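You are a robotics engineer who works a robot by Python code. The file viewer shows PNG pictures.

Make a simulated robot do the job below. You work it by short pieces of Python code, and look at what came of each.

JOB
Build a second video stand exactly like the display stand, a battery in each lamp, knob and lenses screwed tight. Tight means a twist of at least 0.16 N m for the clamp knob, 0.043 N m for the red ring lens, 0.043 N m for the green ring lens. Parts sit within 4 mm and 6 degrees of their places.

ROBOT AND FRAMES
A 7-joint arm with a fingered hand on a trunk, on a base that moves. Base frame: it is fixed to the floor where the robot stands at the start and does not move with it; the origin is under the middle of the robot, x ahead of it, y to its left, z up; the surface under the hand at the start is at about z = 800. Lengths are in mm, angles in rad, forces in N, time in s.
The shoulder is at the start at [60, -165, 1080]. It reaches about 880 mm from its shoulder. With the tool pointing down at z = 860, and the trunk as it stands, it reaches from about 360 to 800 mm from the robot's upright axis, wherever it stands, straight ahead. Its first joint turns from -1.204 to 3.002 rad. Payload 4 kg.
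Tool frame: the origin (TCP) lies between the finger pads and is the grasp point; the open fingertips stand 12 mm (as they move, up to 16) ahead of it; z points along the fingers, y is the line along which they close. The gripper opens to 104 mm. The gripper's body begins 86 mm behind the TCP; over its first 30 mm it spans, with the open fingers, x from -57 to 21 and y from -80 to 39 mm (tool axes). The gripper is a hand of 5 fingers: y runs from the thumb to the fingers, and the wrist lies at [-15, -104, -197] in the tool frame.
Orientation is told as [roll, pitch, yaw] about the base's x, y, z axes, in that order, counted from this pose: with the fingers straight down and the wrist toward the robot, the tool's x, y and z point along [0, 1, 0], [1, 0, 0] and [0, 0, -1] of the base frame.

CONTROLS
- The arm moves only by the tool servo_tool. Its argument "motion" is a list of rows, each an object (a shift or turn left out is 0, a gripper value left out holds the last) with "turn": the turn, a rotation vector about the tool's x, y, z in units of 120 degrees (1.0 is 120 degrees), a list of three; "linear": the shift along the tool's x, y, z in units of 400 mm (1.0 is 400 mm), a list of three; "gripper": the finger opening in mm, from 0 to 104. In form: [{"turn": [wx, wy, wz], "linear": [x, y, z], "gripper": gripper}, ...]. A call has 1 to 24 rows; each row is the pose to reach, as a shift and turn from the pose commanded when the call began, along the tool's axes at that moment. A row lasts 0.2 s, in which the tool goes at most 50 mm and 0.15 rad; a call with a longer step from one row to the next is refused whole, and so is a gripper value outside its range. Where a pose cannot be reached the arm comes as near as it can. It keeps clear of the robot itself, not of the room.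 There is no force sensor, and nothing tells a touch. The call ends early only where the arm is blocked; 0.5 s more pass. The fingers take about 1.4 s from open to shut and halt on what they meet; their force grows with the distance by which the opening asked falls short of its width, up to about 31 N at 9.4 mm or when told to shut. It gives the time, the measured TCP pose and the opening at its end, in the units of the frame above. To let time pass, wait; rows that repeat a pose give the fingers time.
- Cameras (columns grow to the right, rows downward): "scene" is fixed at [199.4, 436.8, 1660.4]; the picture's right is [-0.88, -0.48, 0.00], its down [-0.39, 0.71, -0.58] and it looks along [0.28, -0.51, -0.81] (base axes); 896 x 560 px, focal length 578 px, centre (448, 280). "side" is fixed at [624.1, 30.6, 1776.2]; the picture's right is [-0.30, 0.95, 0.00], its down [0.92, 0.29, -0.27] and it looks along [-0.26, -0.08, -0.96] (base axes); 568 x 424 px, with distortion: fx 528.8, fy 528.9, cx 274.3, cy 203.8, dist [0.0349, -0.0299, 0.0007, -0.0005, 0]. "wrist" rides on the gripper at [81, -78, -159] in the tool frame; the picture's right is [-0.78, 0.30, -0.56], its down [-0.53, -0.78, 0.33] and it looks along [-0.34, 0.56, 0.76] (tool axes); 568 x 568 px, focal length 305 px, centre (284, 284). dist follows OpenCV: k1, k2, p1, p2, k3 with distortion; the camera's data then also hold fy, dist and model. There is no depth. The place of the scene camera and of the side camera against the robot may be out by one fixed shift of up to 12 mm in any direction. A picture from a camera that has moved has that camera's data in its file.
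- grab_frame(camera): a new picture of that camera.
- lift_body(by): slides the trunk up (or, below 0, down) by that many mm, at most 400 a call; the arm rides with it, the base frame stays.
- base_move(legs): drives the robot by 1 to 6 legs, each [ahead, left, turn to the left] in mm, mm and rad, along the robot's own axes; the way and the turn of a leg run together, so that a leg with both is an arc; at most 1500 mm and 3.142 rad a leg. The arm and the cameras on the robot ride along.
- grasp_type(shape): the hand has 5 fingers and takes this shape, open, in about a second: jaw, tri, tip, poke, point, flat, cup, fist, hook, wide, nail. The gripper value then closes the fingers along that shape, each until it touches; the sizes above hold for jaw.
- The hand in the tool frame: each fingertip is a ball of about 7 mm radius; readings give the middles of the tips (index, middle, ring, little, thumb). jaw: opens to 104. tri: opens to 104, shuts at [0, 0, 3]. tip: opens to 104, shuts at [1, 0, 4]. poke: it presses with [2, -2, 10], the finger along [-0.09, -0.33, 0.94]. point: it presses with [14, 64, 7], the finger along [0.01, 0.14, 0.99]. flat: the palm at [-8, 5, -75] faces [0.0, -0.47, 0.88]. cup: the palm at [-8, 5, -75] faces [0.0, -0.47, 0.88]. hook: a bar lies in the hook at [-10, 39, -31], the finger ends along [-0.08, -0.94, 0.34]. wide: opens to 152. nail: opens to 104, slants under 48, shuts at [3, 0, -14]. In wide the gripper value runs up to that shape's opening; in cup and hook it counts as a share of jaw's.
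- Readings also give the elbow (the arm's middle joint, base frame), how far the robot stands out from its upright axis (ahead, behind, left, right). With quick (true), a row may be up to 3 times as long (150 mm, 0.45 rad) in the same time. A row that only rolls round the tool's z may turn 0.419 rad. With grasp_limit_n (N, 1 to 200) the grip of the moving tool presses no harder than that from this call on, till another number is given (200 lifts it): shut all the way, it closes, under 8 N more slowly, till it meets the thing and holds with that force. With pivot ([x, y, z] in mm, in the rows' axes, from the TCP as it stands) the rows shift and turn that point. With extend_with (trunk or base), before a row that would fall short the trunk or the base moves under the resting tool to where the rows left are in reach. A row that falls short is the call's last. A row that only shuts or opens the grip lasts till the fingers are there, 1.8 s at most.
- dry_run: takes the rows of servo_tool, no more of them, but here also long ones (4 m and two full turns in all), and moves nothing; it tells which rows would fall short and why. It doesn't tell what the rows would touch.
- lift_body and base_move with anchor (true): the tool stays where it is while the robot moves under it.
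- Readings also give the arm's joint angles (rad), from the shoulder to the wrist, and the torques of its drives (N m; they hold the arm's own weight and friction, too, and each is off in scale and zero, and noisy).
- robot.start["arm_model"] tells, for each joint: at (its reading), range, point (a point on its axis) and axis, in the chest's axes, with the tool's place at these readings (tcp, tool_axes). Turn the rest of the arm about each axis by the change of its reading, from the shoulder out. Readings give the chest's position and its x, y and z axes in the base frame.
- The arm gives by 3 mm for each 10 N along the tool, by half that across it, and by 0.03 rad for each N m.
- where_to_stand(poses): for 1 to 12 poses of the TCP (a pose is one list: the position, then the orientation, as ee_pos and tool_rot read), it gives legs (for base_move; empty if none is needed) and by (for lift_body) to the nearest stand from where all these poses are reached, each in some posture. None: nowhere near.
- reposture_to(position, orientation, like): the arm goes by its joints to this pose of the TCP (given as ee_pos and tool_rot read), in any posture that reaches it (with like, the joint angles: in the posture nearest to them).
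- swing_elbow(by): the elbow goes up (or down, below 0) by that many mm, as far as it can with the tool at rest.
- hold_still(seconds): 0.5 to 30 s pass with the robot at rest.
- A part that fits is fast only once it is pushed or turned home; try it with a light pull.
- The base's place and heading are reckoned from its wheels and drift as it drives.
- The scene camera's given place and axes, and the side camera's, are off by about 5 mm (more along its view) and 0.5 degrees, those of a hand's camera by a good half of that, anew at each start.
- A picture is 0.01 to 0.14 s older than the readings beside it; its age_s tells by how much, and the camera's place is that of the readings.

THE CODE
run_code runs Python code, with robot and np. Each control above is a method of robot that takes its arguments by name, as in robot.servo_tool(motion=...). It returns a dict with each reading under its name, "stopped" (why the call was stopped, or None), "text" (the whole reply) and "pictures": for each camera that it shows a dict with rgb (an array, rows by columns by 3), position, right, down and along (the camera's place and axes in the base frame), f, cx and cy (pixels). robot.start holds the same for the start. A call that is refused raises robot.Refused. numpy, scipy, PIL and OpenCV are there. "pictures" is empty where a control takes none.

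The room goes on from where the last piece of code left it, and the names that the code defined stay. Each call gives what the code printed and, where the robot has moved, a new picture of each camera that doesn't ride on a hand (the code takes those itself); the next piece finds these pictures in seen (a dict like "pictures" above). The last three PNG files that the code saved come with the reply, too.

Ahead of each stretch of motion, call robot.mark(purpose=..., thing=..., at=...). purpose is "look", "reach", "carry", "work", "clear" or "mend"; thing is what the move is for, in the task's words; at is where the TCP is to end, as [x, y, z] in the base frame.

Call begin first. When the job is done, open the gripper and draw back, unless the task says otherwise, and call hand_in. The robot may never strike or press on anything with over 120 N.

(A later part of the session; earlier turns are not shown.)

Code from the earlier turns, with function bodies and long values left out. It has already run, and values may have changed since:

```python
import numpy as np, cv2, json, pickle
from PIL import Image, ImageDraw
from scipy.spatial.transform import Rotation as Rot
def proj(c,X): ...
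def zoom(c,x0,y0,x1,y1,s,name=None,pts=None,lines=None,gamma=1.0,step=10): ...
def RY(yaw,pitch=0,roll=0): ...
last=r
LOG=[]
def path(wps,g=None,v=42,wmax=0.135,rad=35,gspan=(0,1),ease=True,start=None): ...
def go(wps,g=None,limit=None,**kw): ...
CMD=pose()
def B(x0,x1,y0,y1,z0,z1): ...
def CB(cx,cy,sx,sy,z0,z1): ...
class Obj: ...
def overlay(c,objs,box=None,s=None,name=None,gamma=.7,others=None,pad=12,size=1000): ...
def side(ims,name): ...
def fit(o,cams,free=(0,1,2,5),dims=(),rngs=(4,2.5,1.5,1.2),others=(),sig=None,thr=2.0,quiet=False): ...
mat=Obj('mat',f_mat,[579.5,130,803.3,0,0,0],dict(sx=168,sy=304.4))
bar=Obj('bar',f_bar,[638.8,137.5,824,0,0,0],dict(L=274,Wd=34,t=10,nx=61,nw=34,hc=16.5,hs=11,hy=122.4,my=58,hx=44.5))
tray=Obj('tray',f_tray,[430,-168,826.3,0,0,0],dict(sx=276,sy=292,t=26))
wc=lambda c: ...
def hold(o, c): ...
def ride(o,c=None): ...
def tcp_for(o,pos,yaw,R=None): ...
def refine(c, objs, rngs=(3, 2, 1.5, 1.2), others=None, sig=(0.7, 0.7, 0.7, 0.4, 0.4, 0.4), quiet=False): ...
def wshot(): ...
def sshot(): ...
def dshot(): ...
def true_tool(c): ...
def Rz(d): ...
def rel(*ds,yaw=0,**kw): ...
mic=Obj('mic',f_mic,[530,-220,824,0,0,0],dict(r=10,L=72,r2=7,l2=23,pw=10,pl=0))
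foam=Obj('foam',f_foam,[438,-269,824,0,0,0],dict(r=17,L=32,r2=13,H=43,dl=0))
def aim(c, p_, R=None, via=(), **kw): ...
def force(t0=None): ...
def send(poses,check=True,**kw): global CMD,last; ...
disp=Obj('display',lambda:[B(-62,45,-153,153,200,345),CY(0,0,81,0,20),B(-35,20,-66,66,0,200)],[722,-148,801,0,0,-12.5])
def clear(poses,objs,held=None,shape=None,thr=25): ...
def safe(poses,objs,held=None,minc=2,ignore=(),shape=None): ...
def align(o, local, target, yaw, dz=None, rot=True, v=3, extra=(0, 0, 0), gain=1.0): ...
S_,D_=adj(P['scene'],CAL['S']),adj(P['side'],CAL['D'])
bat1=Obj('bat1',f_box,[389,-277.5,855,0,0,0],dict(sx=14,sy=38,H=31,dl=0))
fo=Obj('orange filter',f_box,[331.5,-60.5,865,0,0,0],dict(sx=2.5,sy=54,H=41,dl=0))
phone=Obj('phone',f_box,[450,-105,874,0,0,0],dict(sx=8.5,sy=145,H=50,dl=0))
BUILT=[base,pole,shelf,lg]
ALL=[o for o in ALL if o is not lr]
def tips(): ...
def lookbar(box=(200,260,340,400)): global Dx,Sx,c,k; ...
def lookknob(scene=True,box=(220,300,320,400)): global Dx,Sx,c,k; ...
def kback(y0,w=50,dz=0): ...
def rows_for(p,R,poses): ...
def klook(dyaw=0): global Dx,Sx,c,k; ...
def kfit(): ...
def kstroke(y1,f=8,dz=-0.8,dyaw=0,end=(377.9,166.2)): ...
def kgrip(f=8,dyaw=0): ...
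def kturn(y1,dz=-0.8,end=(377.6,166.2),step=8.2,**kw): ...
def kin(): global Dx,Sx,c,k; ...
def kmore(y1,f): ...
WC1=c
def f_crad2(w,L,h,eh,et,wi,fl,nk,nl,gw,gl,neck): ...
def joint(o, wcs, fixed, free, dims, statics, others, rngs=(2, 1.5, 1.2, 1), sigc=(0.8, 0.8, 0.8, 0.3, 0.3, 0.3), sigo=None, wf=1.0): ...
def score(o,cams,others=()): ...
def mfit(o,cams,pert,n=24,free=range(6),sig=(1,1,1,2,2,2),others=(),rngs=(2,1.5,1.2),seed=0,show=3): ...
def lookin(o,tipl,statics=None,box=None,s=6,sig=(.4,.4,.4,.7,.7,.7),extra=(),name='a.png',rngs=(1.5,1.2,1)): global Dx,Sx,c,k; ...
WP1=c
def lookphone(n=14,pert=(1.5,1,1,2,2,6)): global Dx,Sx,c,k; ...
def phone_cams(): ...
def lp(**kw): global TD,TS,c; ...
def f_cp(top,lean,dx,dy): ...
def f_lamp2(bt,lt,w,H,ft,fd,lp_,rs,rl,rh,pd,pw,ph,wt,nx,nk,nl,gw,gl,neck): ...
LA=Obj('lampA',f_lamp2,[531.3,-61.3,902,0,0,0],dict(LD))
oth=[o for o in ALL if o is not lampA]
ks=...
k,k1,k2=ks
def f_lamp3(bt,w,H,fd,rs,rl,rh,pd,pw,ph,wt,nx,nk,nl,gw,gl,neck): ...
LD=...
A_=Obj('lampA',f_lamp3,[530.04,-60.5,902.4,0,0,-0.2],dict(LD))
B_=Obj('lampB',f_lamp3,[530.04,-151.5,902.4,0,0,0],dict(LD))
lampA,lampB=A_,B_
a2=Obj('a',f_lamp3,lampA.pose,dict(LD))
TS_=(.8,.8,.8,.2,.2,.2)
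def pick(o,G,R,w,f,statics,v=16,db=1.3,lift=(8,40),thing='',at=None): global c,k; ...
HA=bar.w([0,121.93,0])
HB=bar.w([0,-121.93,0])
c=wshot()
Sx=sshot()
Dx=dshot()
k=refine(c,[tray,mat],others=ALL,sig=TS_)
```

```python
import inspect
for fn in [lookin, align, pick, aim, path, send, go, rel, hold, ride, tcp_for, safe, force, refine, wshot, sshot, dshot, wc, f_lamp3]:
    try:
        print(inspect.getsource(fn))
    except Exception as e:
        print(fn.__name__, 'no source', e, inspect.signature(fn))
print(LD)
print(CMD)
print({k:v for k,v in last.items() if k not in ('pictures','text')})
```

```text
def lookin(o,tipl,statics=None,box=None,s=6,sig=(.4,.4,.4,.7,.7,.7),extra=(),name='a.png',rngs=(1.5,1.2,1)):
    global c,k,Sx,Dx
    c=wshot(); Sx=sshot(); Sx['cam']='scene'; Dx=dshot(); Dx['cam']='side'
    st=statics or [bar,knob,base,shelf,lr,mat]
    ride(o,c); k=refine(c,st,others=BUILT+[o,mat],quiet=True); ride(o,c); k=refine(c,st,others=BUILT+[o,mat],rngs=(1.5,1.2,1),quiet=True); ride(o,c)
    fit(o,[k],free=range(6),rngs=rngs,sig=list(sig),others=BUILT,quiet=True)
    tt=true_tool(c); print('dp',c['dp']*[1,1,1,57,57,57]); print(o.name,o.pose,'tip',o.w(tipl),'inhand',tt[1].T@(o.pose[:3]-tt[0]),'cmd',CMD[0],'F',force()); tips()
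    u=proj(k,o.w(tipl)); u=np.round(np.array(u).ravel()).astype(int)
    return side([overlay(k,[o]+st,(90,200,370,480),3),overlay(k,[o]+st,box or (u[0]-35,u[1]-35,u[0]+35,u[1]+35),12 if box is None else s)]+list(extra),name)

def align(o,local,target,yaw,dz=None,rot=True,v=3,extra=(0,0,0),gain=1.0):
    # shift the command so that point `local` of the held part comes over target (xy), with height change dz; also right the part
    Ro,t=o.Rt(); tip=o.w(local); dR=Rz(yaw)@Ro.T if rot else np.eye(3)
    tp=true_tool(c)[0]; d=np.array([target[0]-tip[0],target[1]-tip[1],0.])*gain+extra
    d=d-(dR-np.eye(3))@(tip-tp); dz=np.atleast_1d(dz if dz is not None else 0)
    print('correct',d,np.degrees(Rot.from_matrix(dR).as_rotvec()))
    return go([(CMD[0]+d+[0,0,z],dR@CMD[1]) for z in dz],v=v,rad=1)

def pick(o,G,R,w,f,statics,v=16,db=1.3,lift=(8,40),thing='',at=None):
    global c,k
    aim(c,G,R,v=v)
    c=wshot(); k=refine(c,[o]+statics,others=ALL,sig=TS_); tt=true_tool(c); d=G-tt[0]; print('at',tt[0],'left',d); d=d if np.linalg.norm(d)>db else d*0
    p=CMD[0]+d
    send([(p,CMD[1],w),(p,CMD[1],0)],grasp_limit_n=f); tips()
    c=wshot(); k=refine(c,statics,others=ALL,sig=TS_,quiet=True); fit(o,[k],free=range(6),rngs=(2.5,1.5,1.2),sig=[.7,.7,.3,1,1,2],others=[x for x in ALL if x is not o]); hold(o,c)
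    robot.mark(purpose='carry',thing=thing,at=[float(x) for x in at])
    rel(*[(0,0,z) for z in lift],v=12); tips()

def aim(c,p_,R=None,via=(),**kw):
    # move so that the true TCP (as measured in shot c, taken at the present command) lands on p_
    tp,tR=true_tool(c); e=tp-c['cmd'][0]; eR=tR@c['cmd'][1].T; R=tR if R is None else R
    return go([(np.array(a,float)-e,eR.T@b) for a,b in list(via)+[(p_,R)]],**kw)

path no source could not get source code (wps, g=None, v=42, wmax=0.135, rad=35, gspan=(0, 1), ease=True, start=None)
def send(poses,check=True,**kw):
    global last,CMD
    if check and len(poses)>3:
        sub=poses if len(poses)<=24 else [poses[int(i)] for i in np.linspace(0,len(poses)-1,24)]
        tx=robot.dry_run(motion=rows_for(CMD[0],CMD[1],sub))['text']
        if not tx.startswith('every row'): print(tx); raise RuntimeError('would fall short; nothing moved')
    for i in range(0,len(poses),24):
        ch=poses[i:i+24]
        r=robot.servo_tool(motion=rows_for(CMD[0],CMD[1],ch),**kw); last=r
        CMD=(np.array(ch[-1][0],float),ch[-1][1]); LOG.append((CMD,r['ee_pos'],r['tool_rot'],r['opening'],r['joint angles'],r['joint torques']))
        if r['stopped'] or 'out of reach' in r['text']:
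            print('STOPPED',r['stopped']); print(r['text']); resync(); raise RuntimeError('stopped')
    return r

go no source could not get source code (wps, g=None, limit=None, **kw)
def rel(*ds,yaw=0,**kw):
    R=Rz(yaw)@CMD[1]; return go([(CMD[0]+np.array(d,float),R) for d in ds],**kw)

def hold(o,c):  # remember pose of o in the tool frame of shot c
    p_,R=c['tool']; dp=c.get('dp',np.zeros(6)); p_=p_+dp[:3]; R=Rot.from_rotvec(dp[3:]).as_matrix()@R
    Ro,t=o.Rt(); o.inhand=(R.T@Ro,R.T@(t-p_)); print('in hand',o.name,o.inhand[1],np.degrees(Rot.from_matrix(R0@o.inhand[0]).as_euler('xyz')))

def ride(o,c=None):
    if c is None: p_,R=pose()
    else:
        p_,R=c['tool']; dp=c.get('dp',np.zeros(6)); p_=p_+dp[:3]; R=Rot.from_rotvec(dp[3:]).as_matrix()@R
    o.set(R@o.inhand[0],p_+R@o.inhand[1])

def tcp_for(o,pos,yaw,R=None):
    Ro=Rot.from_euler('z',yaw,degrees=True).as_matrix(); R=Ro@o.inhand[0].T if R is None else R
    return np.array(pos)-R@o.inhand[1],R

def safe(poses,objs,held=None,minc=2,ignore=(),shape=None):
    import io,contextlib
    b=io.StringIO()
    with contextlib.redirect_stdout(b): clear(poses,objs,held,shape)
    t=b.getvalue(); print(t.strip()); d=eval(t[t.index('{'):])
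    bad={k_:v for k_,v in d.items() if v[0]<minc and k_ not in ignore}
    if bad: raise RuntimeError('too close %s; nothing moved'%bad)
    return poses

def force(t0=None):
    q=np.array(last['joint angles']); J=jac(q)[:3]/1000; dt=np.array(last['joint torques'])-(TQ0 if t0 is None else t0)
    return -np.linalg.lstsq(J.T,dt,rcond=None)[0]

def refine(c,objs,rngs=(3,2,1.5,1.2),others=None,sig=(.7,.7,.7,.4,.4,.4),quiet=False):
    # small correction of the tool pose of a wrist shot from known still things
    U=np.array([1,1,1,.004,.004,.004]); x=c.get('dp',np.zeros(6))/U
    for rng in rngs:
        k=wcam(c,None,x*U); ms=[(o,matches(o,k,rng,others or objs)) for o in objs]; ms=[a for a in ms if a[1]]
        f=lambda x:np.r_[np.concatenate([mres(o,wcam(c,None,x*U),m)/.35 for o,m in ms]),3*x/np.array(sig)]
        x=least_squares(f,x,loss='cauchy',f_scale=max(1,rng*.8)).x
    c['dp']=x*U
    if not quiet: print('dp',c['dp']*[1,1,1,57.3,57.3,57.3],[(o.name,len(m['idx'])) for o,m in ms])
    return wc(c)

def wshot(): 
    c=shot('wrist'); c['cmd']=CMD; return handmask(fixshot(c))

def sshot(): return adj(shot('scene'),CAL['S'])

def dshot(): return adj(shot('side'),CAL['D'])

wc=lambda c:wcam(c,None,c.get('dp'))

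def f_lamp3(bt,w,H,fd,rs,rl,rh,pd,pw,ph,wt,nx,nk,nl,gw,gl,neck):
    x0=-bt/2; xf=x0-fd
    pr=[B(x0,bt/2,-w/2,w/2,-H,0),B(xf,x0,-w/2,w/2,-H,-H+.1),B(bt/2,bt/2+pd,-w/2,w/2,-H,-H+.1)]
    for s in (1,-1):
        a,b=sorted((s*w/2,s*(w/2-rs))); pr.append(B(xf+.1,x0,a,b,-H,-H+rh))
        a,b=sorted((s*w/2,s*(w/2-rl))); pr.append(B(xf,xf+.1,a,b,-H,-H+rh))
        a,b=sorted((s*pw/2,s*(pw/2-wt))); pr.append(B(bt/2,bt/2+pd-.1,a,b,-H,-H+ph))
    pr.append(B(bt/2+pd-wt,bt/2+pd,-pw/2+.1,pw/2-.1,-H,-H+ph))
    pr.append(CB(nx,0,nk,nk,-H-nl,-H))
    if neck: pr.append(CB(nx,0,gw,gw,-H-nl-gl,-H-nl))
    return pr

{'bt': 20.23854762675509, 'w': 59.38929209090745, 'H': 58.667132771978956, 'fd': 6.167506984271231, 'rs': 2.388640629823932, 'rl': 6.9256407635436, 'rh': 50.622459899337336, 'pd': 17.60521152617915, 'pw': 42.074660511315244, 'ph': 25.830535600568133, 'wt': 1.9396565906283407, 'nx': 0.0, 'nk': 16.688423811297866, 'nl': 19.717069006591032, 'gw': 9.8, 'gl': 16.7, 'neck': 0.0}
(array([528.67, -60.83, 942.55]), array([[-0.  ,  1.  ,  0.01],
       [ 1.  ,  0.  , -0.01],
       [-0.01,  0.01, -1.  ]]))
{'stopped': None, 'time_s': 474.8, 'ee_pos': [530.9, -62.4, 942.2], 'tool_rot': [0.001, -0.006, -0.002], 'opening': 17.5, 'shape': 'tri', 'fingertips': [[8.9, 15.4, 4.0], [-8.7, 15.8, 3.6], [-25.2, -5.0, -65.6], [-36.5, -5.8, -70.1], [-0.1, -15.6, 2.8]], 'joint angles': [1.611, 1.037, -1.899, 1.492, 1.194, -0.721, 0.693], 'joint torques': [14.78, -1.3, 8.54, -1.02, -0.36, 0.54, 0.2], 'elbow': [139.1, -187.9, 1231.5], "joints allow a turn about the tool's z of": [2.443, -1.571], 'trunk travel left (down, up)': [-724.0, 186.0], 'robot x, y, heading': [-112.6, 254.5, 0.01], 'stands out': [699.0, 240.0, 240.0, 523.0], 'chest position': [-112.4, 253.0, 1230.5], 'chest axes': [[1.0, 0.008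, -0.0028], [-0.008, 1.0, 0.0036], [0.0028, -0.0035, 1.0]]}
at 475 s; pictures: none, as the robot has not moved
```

```python
c=wshot(); Sx=sshot(); Sx['cam']='scene'; Dx=dshot(); Dx['cam']='side'
print([o.name for o in ALL]); print([o.name for o in BUILT]); print([o.name for o in disp])
k=refine(c,[tray,mat],others=ALL,sig=TS_); ride(lampA,c); print(lampA.pose, true_tool(c))
from PIL import Image
Image.fromarray(c['rgb']).resize((1136,1136)).save('a.png')
Image.fromarray(Sx['rgb']).resize((1792,1120)).save('b.png')
Image.fromarray(Dx['rgb']).resize((1136,848)).save('c.png')
print(tray.pose, tray.dims if hasattr(tray,'dims') else None)
print(lampA.__dict__.keys())
```

```text
['bat1', 'bat2', 'blue filter', 'orange filter', 'lampA', 'lampB', 'mic', 'foam', 'wall']
['base', 'pole', 'shelf', 'green lens', 'red lens', 'red', 'bar', 'knob', 'cradle', 'phone']
Traceback (most recent call last):
  File "code183", line 2, in <module>
    print([o.name for o in ALL]); print([o.name for o in BUILT]); print([o.name for o in disp])
                                                                                         ^^^^
TypeError: 'Obj' object is not iterable
at 475 s; pictures: none, as the robot has not moved
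```

```python
k=refine(c,[tray,mat],others=ALL,sig=TS_); ride(lampA,c); print(lampA.pose, true_tool(c))
from PIL import Image
Image.fromarray(c['rgb']).resize((1136,1136),Image.LANCZOS).save('a.png')
Image.fromarray(Sx['rgb']).resize((1792,1120),Image.LANCZOS).save('b.png')
Image.fromarray(Dx['rgb']).resize((1136,848),Image.LANCZOS).save('c.png')
print(tray.__dict__); print(lampB.__dict__); print(mic.__dict__); print(bat1.__dict__); print(fo.__dict__); print(foam.__dict__); print(bar.__dict__)
```

```text
dp [ 0.72  0.39 -2.49 -0.4   0.01  0.  ] [('tray', 89), ('mat', 84)]
[529.51 -60.06 943.13  -2.09  -0.59   0.25] (array([531.63, -61.32, 939.02]), array([[ 0.  ,  1.  ,  0.01],
       [ 1.  , -0.  , -0.01],
       [-0.01,  0.01, -1.  ]]))
{'name': 'tray', 'f': <function f_tray at 0x7f9dba0719e0>, 'pose': array([ 432.79, -165.85,  824.03,    0.  ,    0.  ,   -0.  ]), 'dims': {'sx': np.float64(275.0457881873147), 'sy': np.float64(290.3766069303083), 't': np.float64(22.447340632964373)}}
{'name': 'lampB', 'f': <function f_lamp3 at 0x7f9dba073f60>, 'pose': array([ 530.29, -149.88,  902.4 ,    0.  ,    0.  ,    0.06]), 'dims': {'bt': 20.23854762675509, 'w': 59.38929209090745, 'H': 58.667132771978956, 'fd': 6.167506984271231, 'rs': 2.388640629823932, 'rl': 6.9256407635436, 'rh': 50.622459899337336, 'pd': 17.60521152617915, 'pw': 42.074660511315244, 'ph': 25.830535600568133, 'wt': 1.9396565906283407, 'nx': 0.0, 'nk': 16.688423811297866, 'nl': 19.717069006591032, 'gw': 9.8, 'gl': 16.7, 'neck': 0.0}}
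{'name': 'mic', 'f': <function f_mic at 0x7f9dba0ddf80>, 'pose': array([ 530.32, -220.81,  824.  ,    0.  ,    0.  ,    0.  ]), 'dims': {'r': np.float64(9.847685230401403), 'L': np.float64(71.54839324759443), 'r2': np.float64(6.926903373000108), 'l2': np.float64(22.37101768096469), 'pw': 10, 'pl': 0}}
{'name': 'bat1', 'f': <function f_box at 0x7f9dba0fe660>, 'pose': array([ 390.3 , -277.42,  854.17,    0.  ,    0.  ,    0.  ]), 'dims': {'sx': np.float64(13.062516575302567), 'sy': np.float64(37.934101314131816), 'H': 31, 'dl': 0}}
{'name': 'orange filter', 'f': <function f_box at 0x7f9dba0fe660>, 'pose': array([331.93, -60.9 , 866.54,   0.  ,   0.  ,   0.  ]), 'dims': {'sx': 2.5, 'sy': np.float64(52.069088012305), 'H': 41, 'dl': 0}}
{'name': 'foam', 'f': <function f_foam at 0x7f9dba0ddee0>, 'pose': array([ 438.81, -269.13,  824.  ,    0.  ,    0.  ,    0.  ]), 'dims': {'r': np.float64(16.839602332464743), 'L': np.float64(34.510267019763), 'r2': np.float64(13.061898494534558), 'H': np.float64(42.2701370994503), 'dl': 0}}
{'name': 'bar', 'f': <function f_bar at 0x7f9dba071760>, 'pose': array([ 378.28,  167.61, 1024.3 ,    0.  ,    0.  ,   -6.8 ]), 'dims': {'L': np.float64(279.3691318324618), 'Wd': np.float64(33.64973976259269), 't': np.float64(9.695728834895531), 'nx': np.float64(59.696172702472325), 'nw': np.float64(33.844758345183806), 'hc': np.float64(16.309614314926435), 'hs': np.float64(10.453253808947819), 'hy': np.float64(121.92873600260775), 'my': np.float64(57.97372741871792), 'hx': np.float64(43.945216358292846)}, 'inhand': (array([[ 0.  ,  1.  , -0.01],
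       [ 1.  , -0.  ,  0.01],
       [ 0.01, -0.01, -1.  ]]), array([ 0.31, 20.34, -2.08]))}
at 475 s; pictures: a.png, b.png, c.png
```

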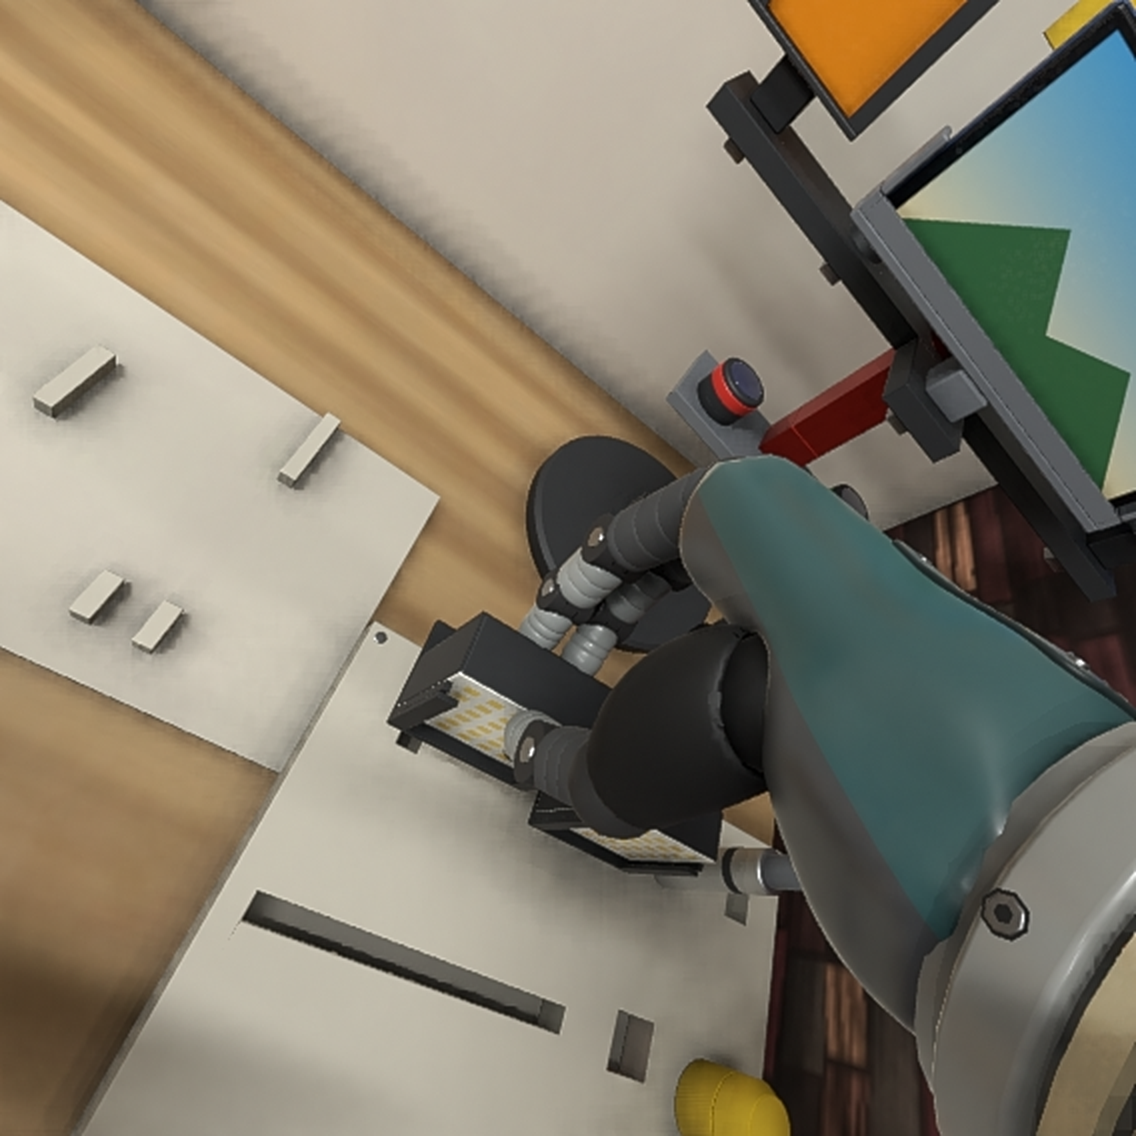

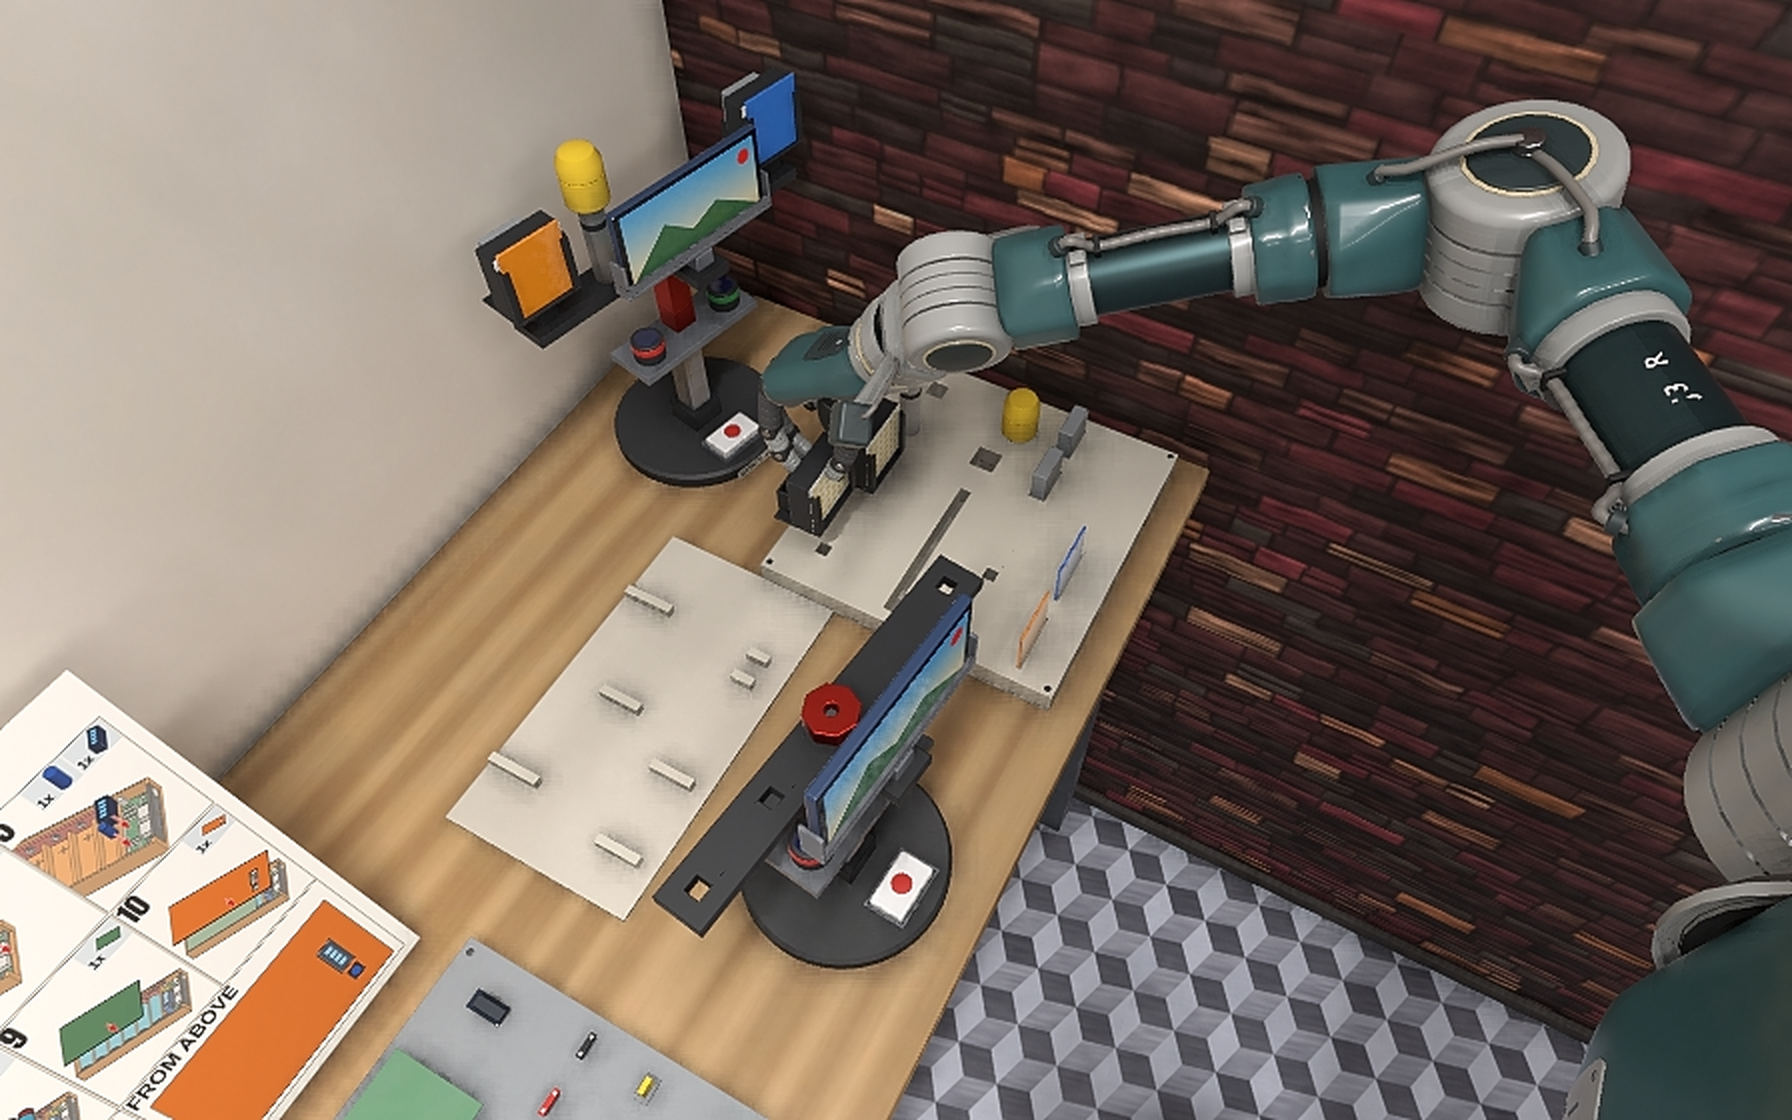

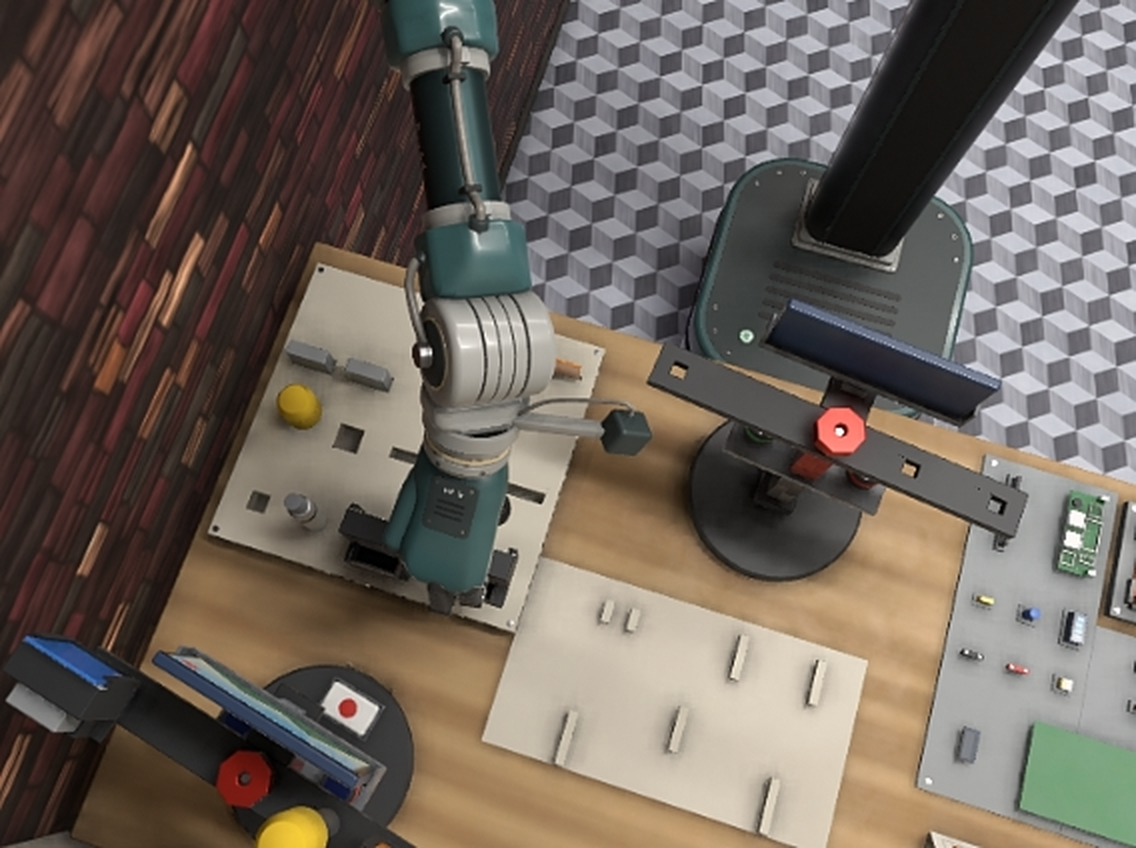

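```python
def f_sq(s): 
    return [B(-s/2,s/2,-s/2,s/2,-.05,0)]
hq=Obj('hole',f_sq,[530.1,-60.3,824.03,0,0,0],s=11) if False else None
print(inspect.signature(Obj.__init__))
for cam,nm in((Sx,'S'),(k,'W')):
    for p in [(530.1-5.3,-60.3-5.3,824),(530.1+5.3,-60.3-5.3,824),(530.1+5.3,-60.3+5.3,824),(530.1-5.3,-60.3+5.3,824)]:
        print(nm,proj(cam,np.array(p)))
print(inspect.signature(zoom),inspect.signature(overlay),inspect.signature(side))
import copy
hq=copy.deepcopy(bat1); hq.name='hole'; hq.pose=np.array([530.1,-60.3,824.03,0,0,0.]); hq.dims=dict(sx=10.6,sy=10.6,H=.1,dl=0)
try: hq.build()
except Exception as e: print(e)
print([m for m in dir(hq) if not m.startswith('_')])
fit(lampA,[k],free=range(6),rngs=(1.5,1.2,1),sig=[.7,.7,.7,1,1,1],others=ALL)
a=overlay(Sx,[hq,lampA],(380,220,440,290),12,gamma=.7); b=overlay(k,[hq,lampA],(185,300,260,390),10,gamma=.7)
side([a,b],'a.png')
```

```text
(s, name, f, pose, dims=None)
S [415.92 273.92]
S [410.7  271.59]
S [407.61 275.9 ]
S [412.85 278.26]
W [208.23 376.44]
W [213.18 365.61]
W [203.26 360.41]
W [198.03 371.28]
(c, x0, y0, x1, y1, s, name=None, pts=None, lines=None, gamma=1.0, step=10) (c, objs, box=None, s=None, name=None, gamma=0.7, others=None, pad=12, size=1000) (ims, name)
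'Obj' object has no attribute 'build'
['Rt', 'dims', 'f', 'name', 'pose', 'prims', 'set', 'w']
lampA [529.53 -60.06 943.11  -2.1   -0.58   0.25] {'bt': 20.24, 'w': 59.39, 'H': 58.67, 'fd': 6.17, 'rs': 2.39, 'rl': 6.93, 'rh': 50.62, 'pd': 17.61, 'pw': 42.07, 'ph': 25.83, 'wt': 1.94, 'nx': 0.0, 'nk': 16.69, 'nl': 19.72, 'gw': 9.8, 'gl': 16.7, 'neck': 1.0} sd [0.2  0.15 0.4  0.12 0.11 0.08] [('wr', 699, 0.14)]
at 475 s; pictures: a.png
```

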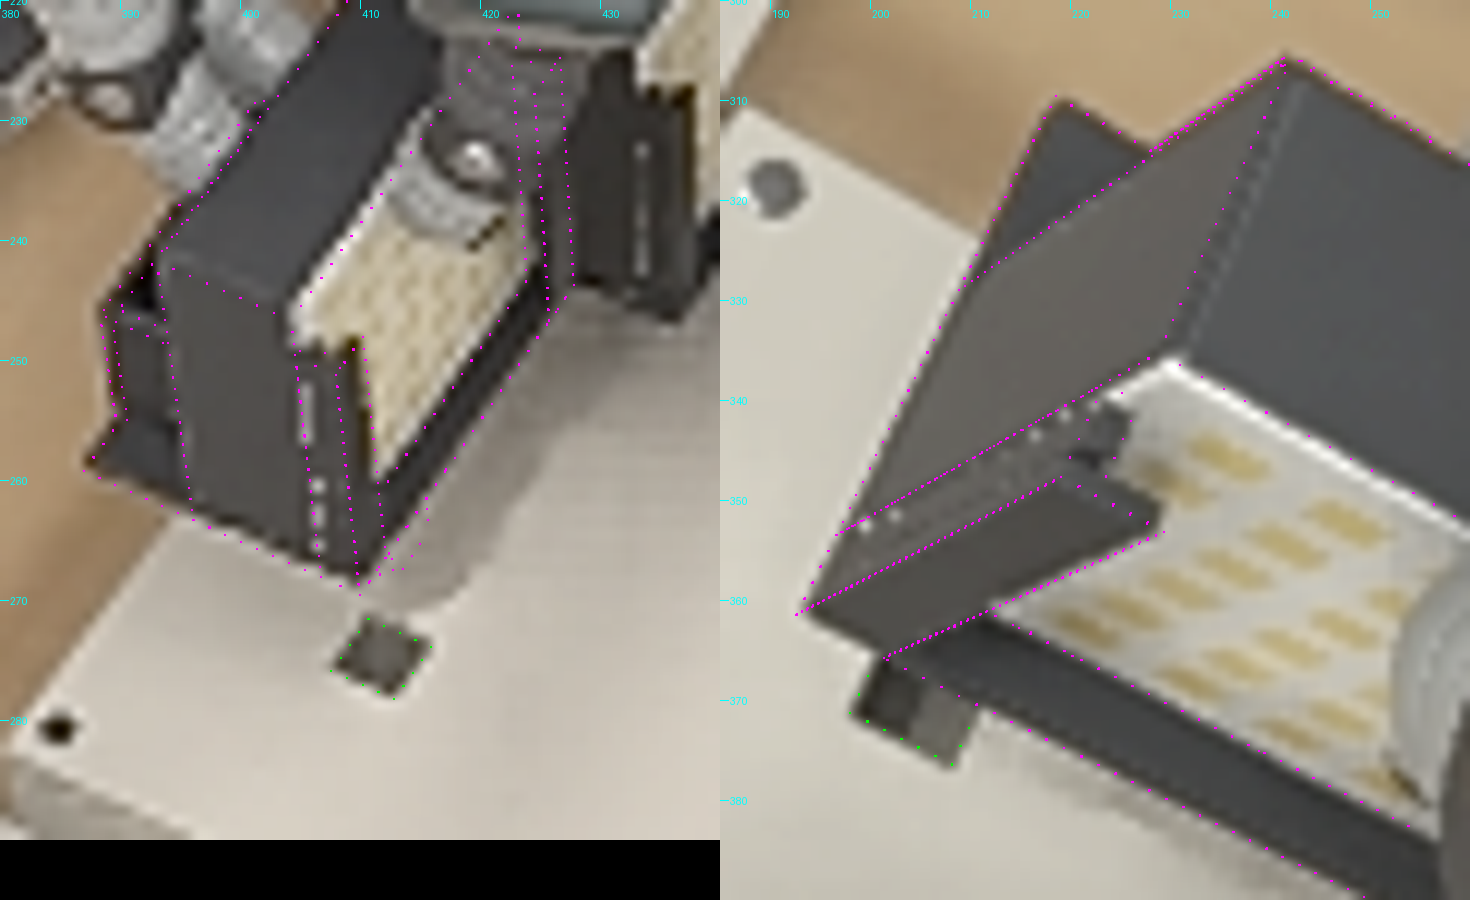

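```python
a=zoom(Sx,395,245,435,285,20,gamma=.7); b=zoom(c,340,20,440,100,10,gamma=.6)
side([a,b],'a.png')
for z in (-78.4,-85,-90,-95.1):
    print(z,[np.round(proj(Sx,lampA.w([sx*4.9,sy*4.9,z])),1) for sx,sy in((-1,1),(-1,-1),(1,1))])
print([np.round(proj(Sx,lampA.w(p)),1) for p in ([-16.3,29.7,-58.7],[-16.3,-29.7,-58.7],[27.7,29.7,-58.7])])
```

```text
-78.4 [array([412.3, 262.8]), array([415.2, 258.6]), array([407.3, 260.6])]
-85 [array([412.5, 265.1]), array([415.4, 260.9]), array([407.5, 262.8])]
-90 [array([412.7, 266.7]), array([415.6, 262.6]), array([407.7, 264.5])]
-95.1 [array([412.9, 268.4]), array([415.7, 264.3]), array([407.9, 266.2])]
[array([410. , 269.6]), array([427.8, 243.8]), array([387. , 259.3])]
at 475 s; pictures: a.png
```

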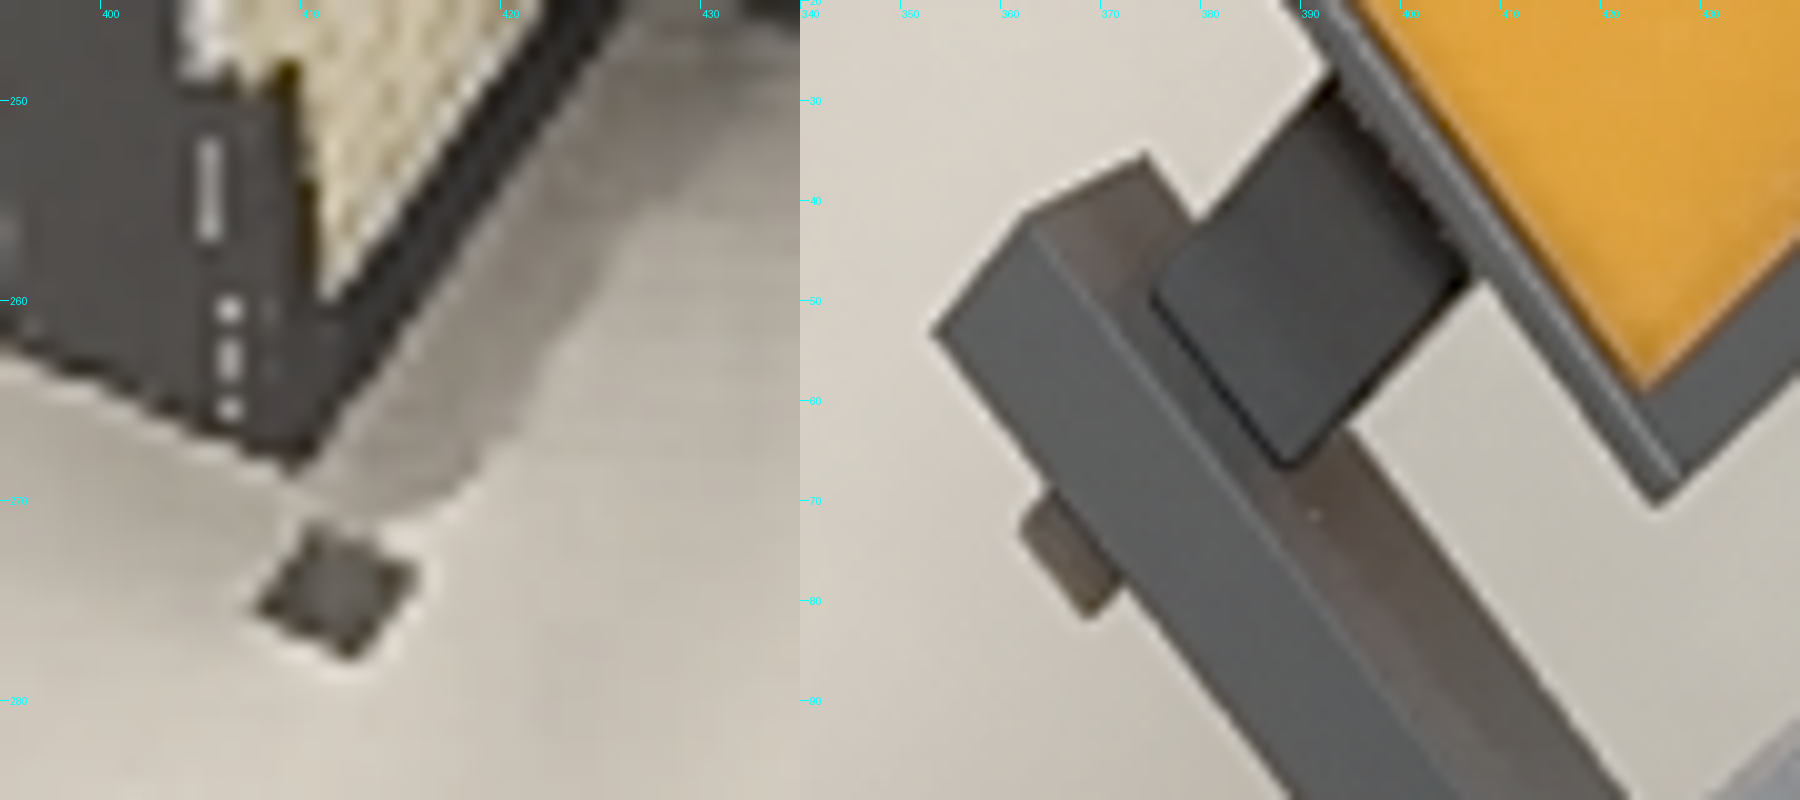

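```python
hold(lampA,c)
if lampA in ALL: ALL.remove(lampA)
TIPL=np.array([0,0,-95.1])
P,R=tcp_for(lampA,[HA[0],HA[1],1024.3+95.1+7],-6.8)
tp,tR=true_tool(c); e=tp-c['cmd'][0]; eR=tR@c['cmd'][1].T
print(P,e,np.degrees(Rot.from_matrix(eR).as_rotvec()))
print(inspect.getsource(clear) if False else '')
print([ (np.round(l[0][0],1), np.round(np.array(l[1])-l[0][0],1)) for l in LOG[-14:]])
print('bar',bar.w([0,121.93,0]),HA)
```

```text
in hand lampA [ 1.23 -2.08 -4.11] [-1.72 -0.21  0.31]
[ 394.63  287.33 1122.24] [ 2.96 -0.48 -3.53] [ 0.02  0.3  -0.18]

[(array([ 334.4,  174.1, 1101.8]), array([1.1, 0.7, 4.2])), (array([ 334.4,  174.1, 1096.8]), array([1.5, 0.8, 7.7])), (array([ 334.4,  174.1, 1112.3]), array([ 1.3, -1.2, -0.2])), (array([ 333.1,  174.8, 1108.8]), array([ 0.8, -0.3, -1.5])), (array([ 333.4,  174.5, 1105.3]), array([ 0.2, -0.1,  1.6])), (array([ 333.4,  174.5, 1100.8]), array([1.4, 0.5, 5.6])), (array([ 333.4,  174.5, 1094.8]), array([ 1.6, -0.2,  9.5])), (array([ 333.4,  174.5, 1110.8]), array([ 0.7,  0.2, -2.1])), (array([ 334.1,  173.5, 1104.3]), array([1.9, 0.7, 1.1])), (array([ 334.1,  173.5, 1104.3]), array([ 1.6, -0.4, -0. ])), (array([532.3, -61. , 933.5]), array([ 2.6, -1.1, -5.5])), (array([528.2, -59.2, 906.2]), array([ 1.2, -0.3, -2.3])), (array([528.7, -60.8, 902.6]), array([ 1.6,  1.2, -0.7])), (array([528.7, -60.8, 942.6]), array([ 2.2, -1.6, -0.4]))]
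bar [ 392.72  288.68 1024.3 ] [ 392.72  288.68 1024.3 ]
at 475 s; pictures: none, as the robot has not moved
```

```python
e=np.array([2,-1,-1.5]); Pc=P-e+[0,0,1]; Rc=eR.T@R
ps=path([(np.array([522,-45,1070.]),Rz(-2)@CMD[1]),(np.array([465,130,1150.]),Rz(2)@Rc),(Pc+[6,-12,28],Rc),(Pc,Rc)],v=36)
print(len(ps))
safe(ps,ALL+BUILT+[disp],held=lampA)
send(ps)
lookin(lampA,TIPL)
```

```text
16
16 rows; clearance {'bar': (9.5, 'held', 15)}
dp [ 1.96 -0.71 -0.09  0.17  0.07  0.09]
lampA [ 394.71  288.   1127.4     0.15   -0.01   -6.63] tip [ 394.75  288.25 1032.3 ] inhand [ 1.09 -1.75 -3.4 ] cmd [ 392.63  288.33 1124.74] F [ 2.98  5.51 -5.85]
   tips [  9.6  14.7   5.   -8.7  15.8   3.6  -0.1 -15.6   2.8] open 17.5 torq [14.63, -1.36, 7.98, -3.31, -0.86, 0.0, 0.2]
at 478 s; pictures: scene, side, a.png
```

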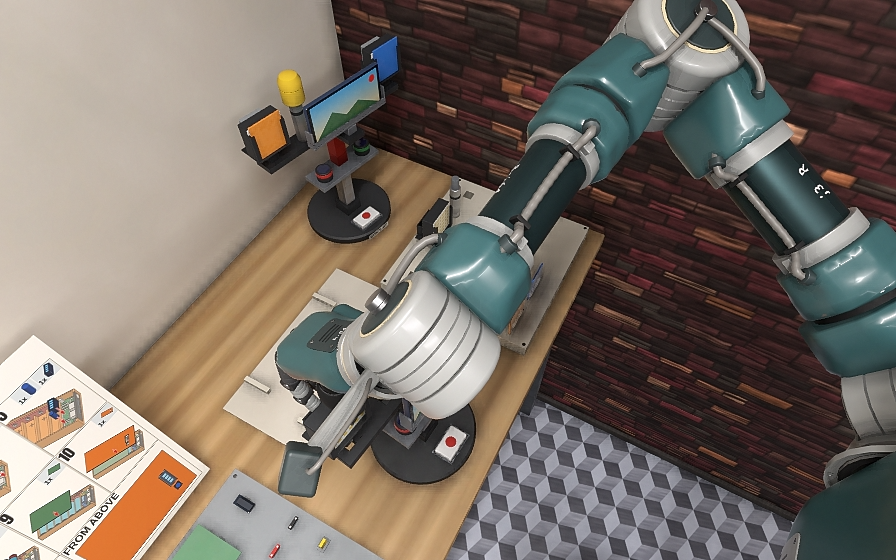

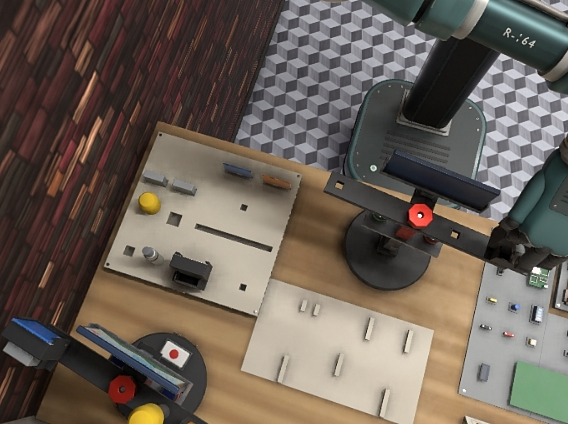

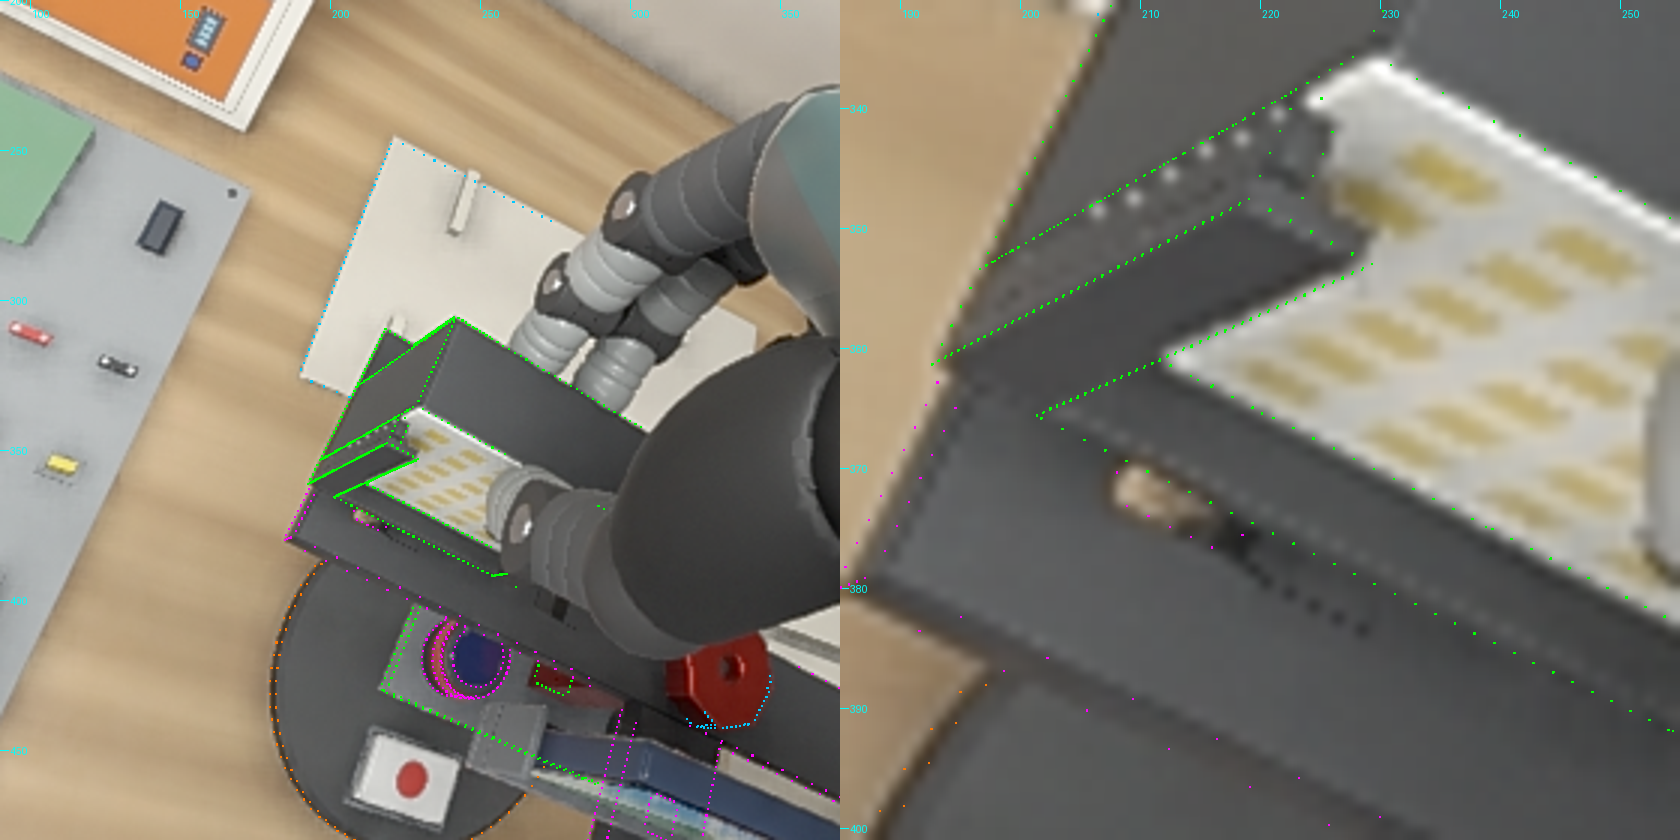

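```python
def holeov(H,box,s=14,cam=None,hs=10.45,gamma=.6,extra=()):
    cam=cam or k
    pts=[bar.Rt()[0]@np.array([a*hs/2,b*hs/2,0])+H for a,b in((1,1),(1,-1),(-1,-1),(-1,1))]
    L=[np.array(proj(cam,pts[i]+(pts[(i+1)%4]-pts[i])*t)).ravel() for i in range(4) for t in np.linspace(0,1,7)]
    return zoom(cam,*box,s,pts=L+list(extra),gamma=gamma)
im=holeov(HA,(190,350,240,395),20); im.save('a.png') if hasattr(im,'save') else Image.fromarray(im).save('a.png')
TQ0=np.array(last['joint torques'])
```

```text
at 478 s; pictures: a.png
```

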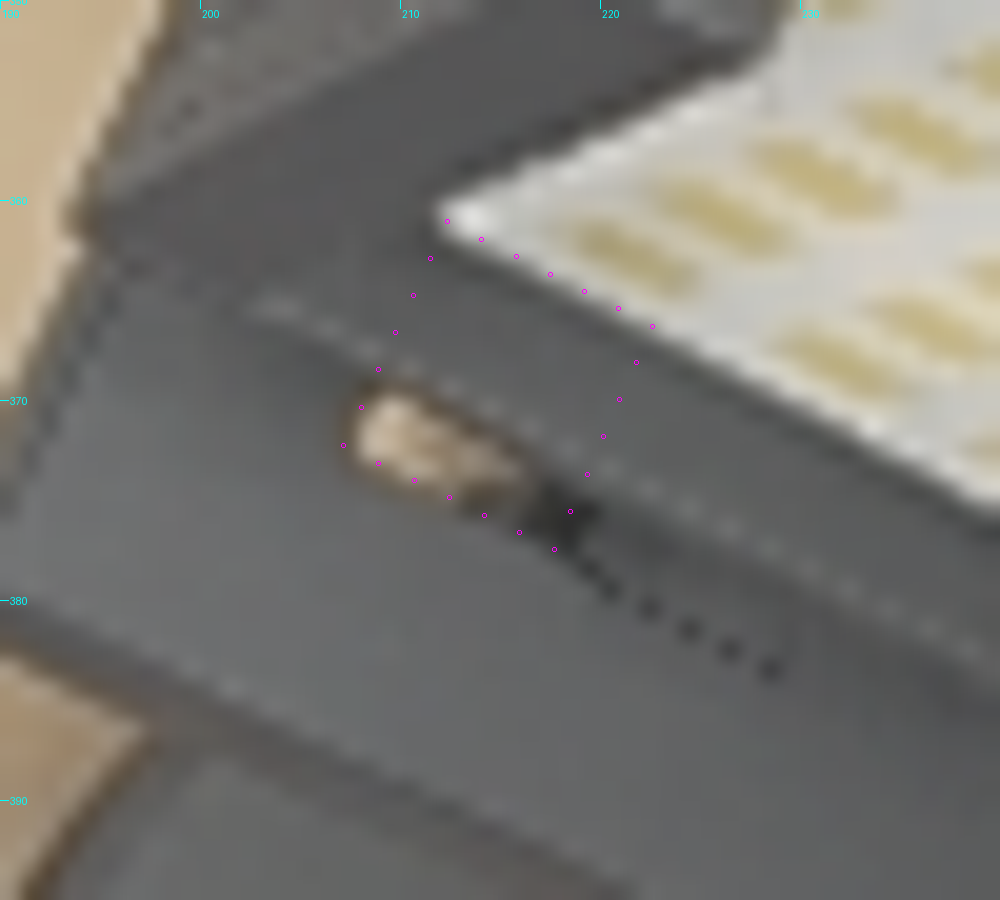

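```python
align(lampA,TIPL,HA,-6.8,[-3,-6.5],v=4)
lookin(lampA,TIPL)
```

```text
correct [-1.99  0.67  0.  ] [-0.15  0.03 -0.17]
 t 479.2 pos [ 394.6  289.5 1117.5] rpy [ 1.72  0.17 -7.05] | meas-cmd [ 3.96  0.5  -0.75] [0.16 0.22 0.05] | open 17.5 elbow [238.1, -32.0, 1356.0]
dp [ 0.85 -1.48 -0.83  0.38  0.08  0.08]
lampA [ 393.46  288.61 1118.99   -0.53    0.14   -6.67] tip [ 393.12  287.76 1023.9 ] inhand [ 0.83 -1.46 -2.74] cmd [ 390.64  289.   1118.25] F [-0.87  1.52  0.8 ]
   tips [  9.6  14.7   5.   -8.7  15.8   3.6  -0.1 -15.6   2.8] open 17.5 torq [14.33, -0.46, 7.32, -3.52, -0.89, 0.02, 0.12]
at 479 s; pictures: scene, side, a.png
```

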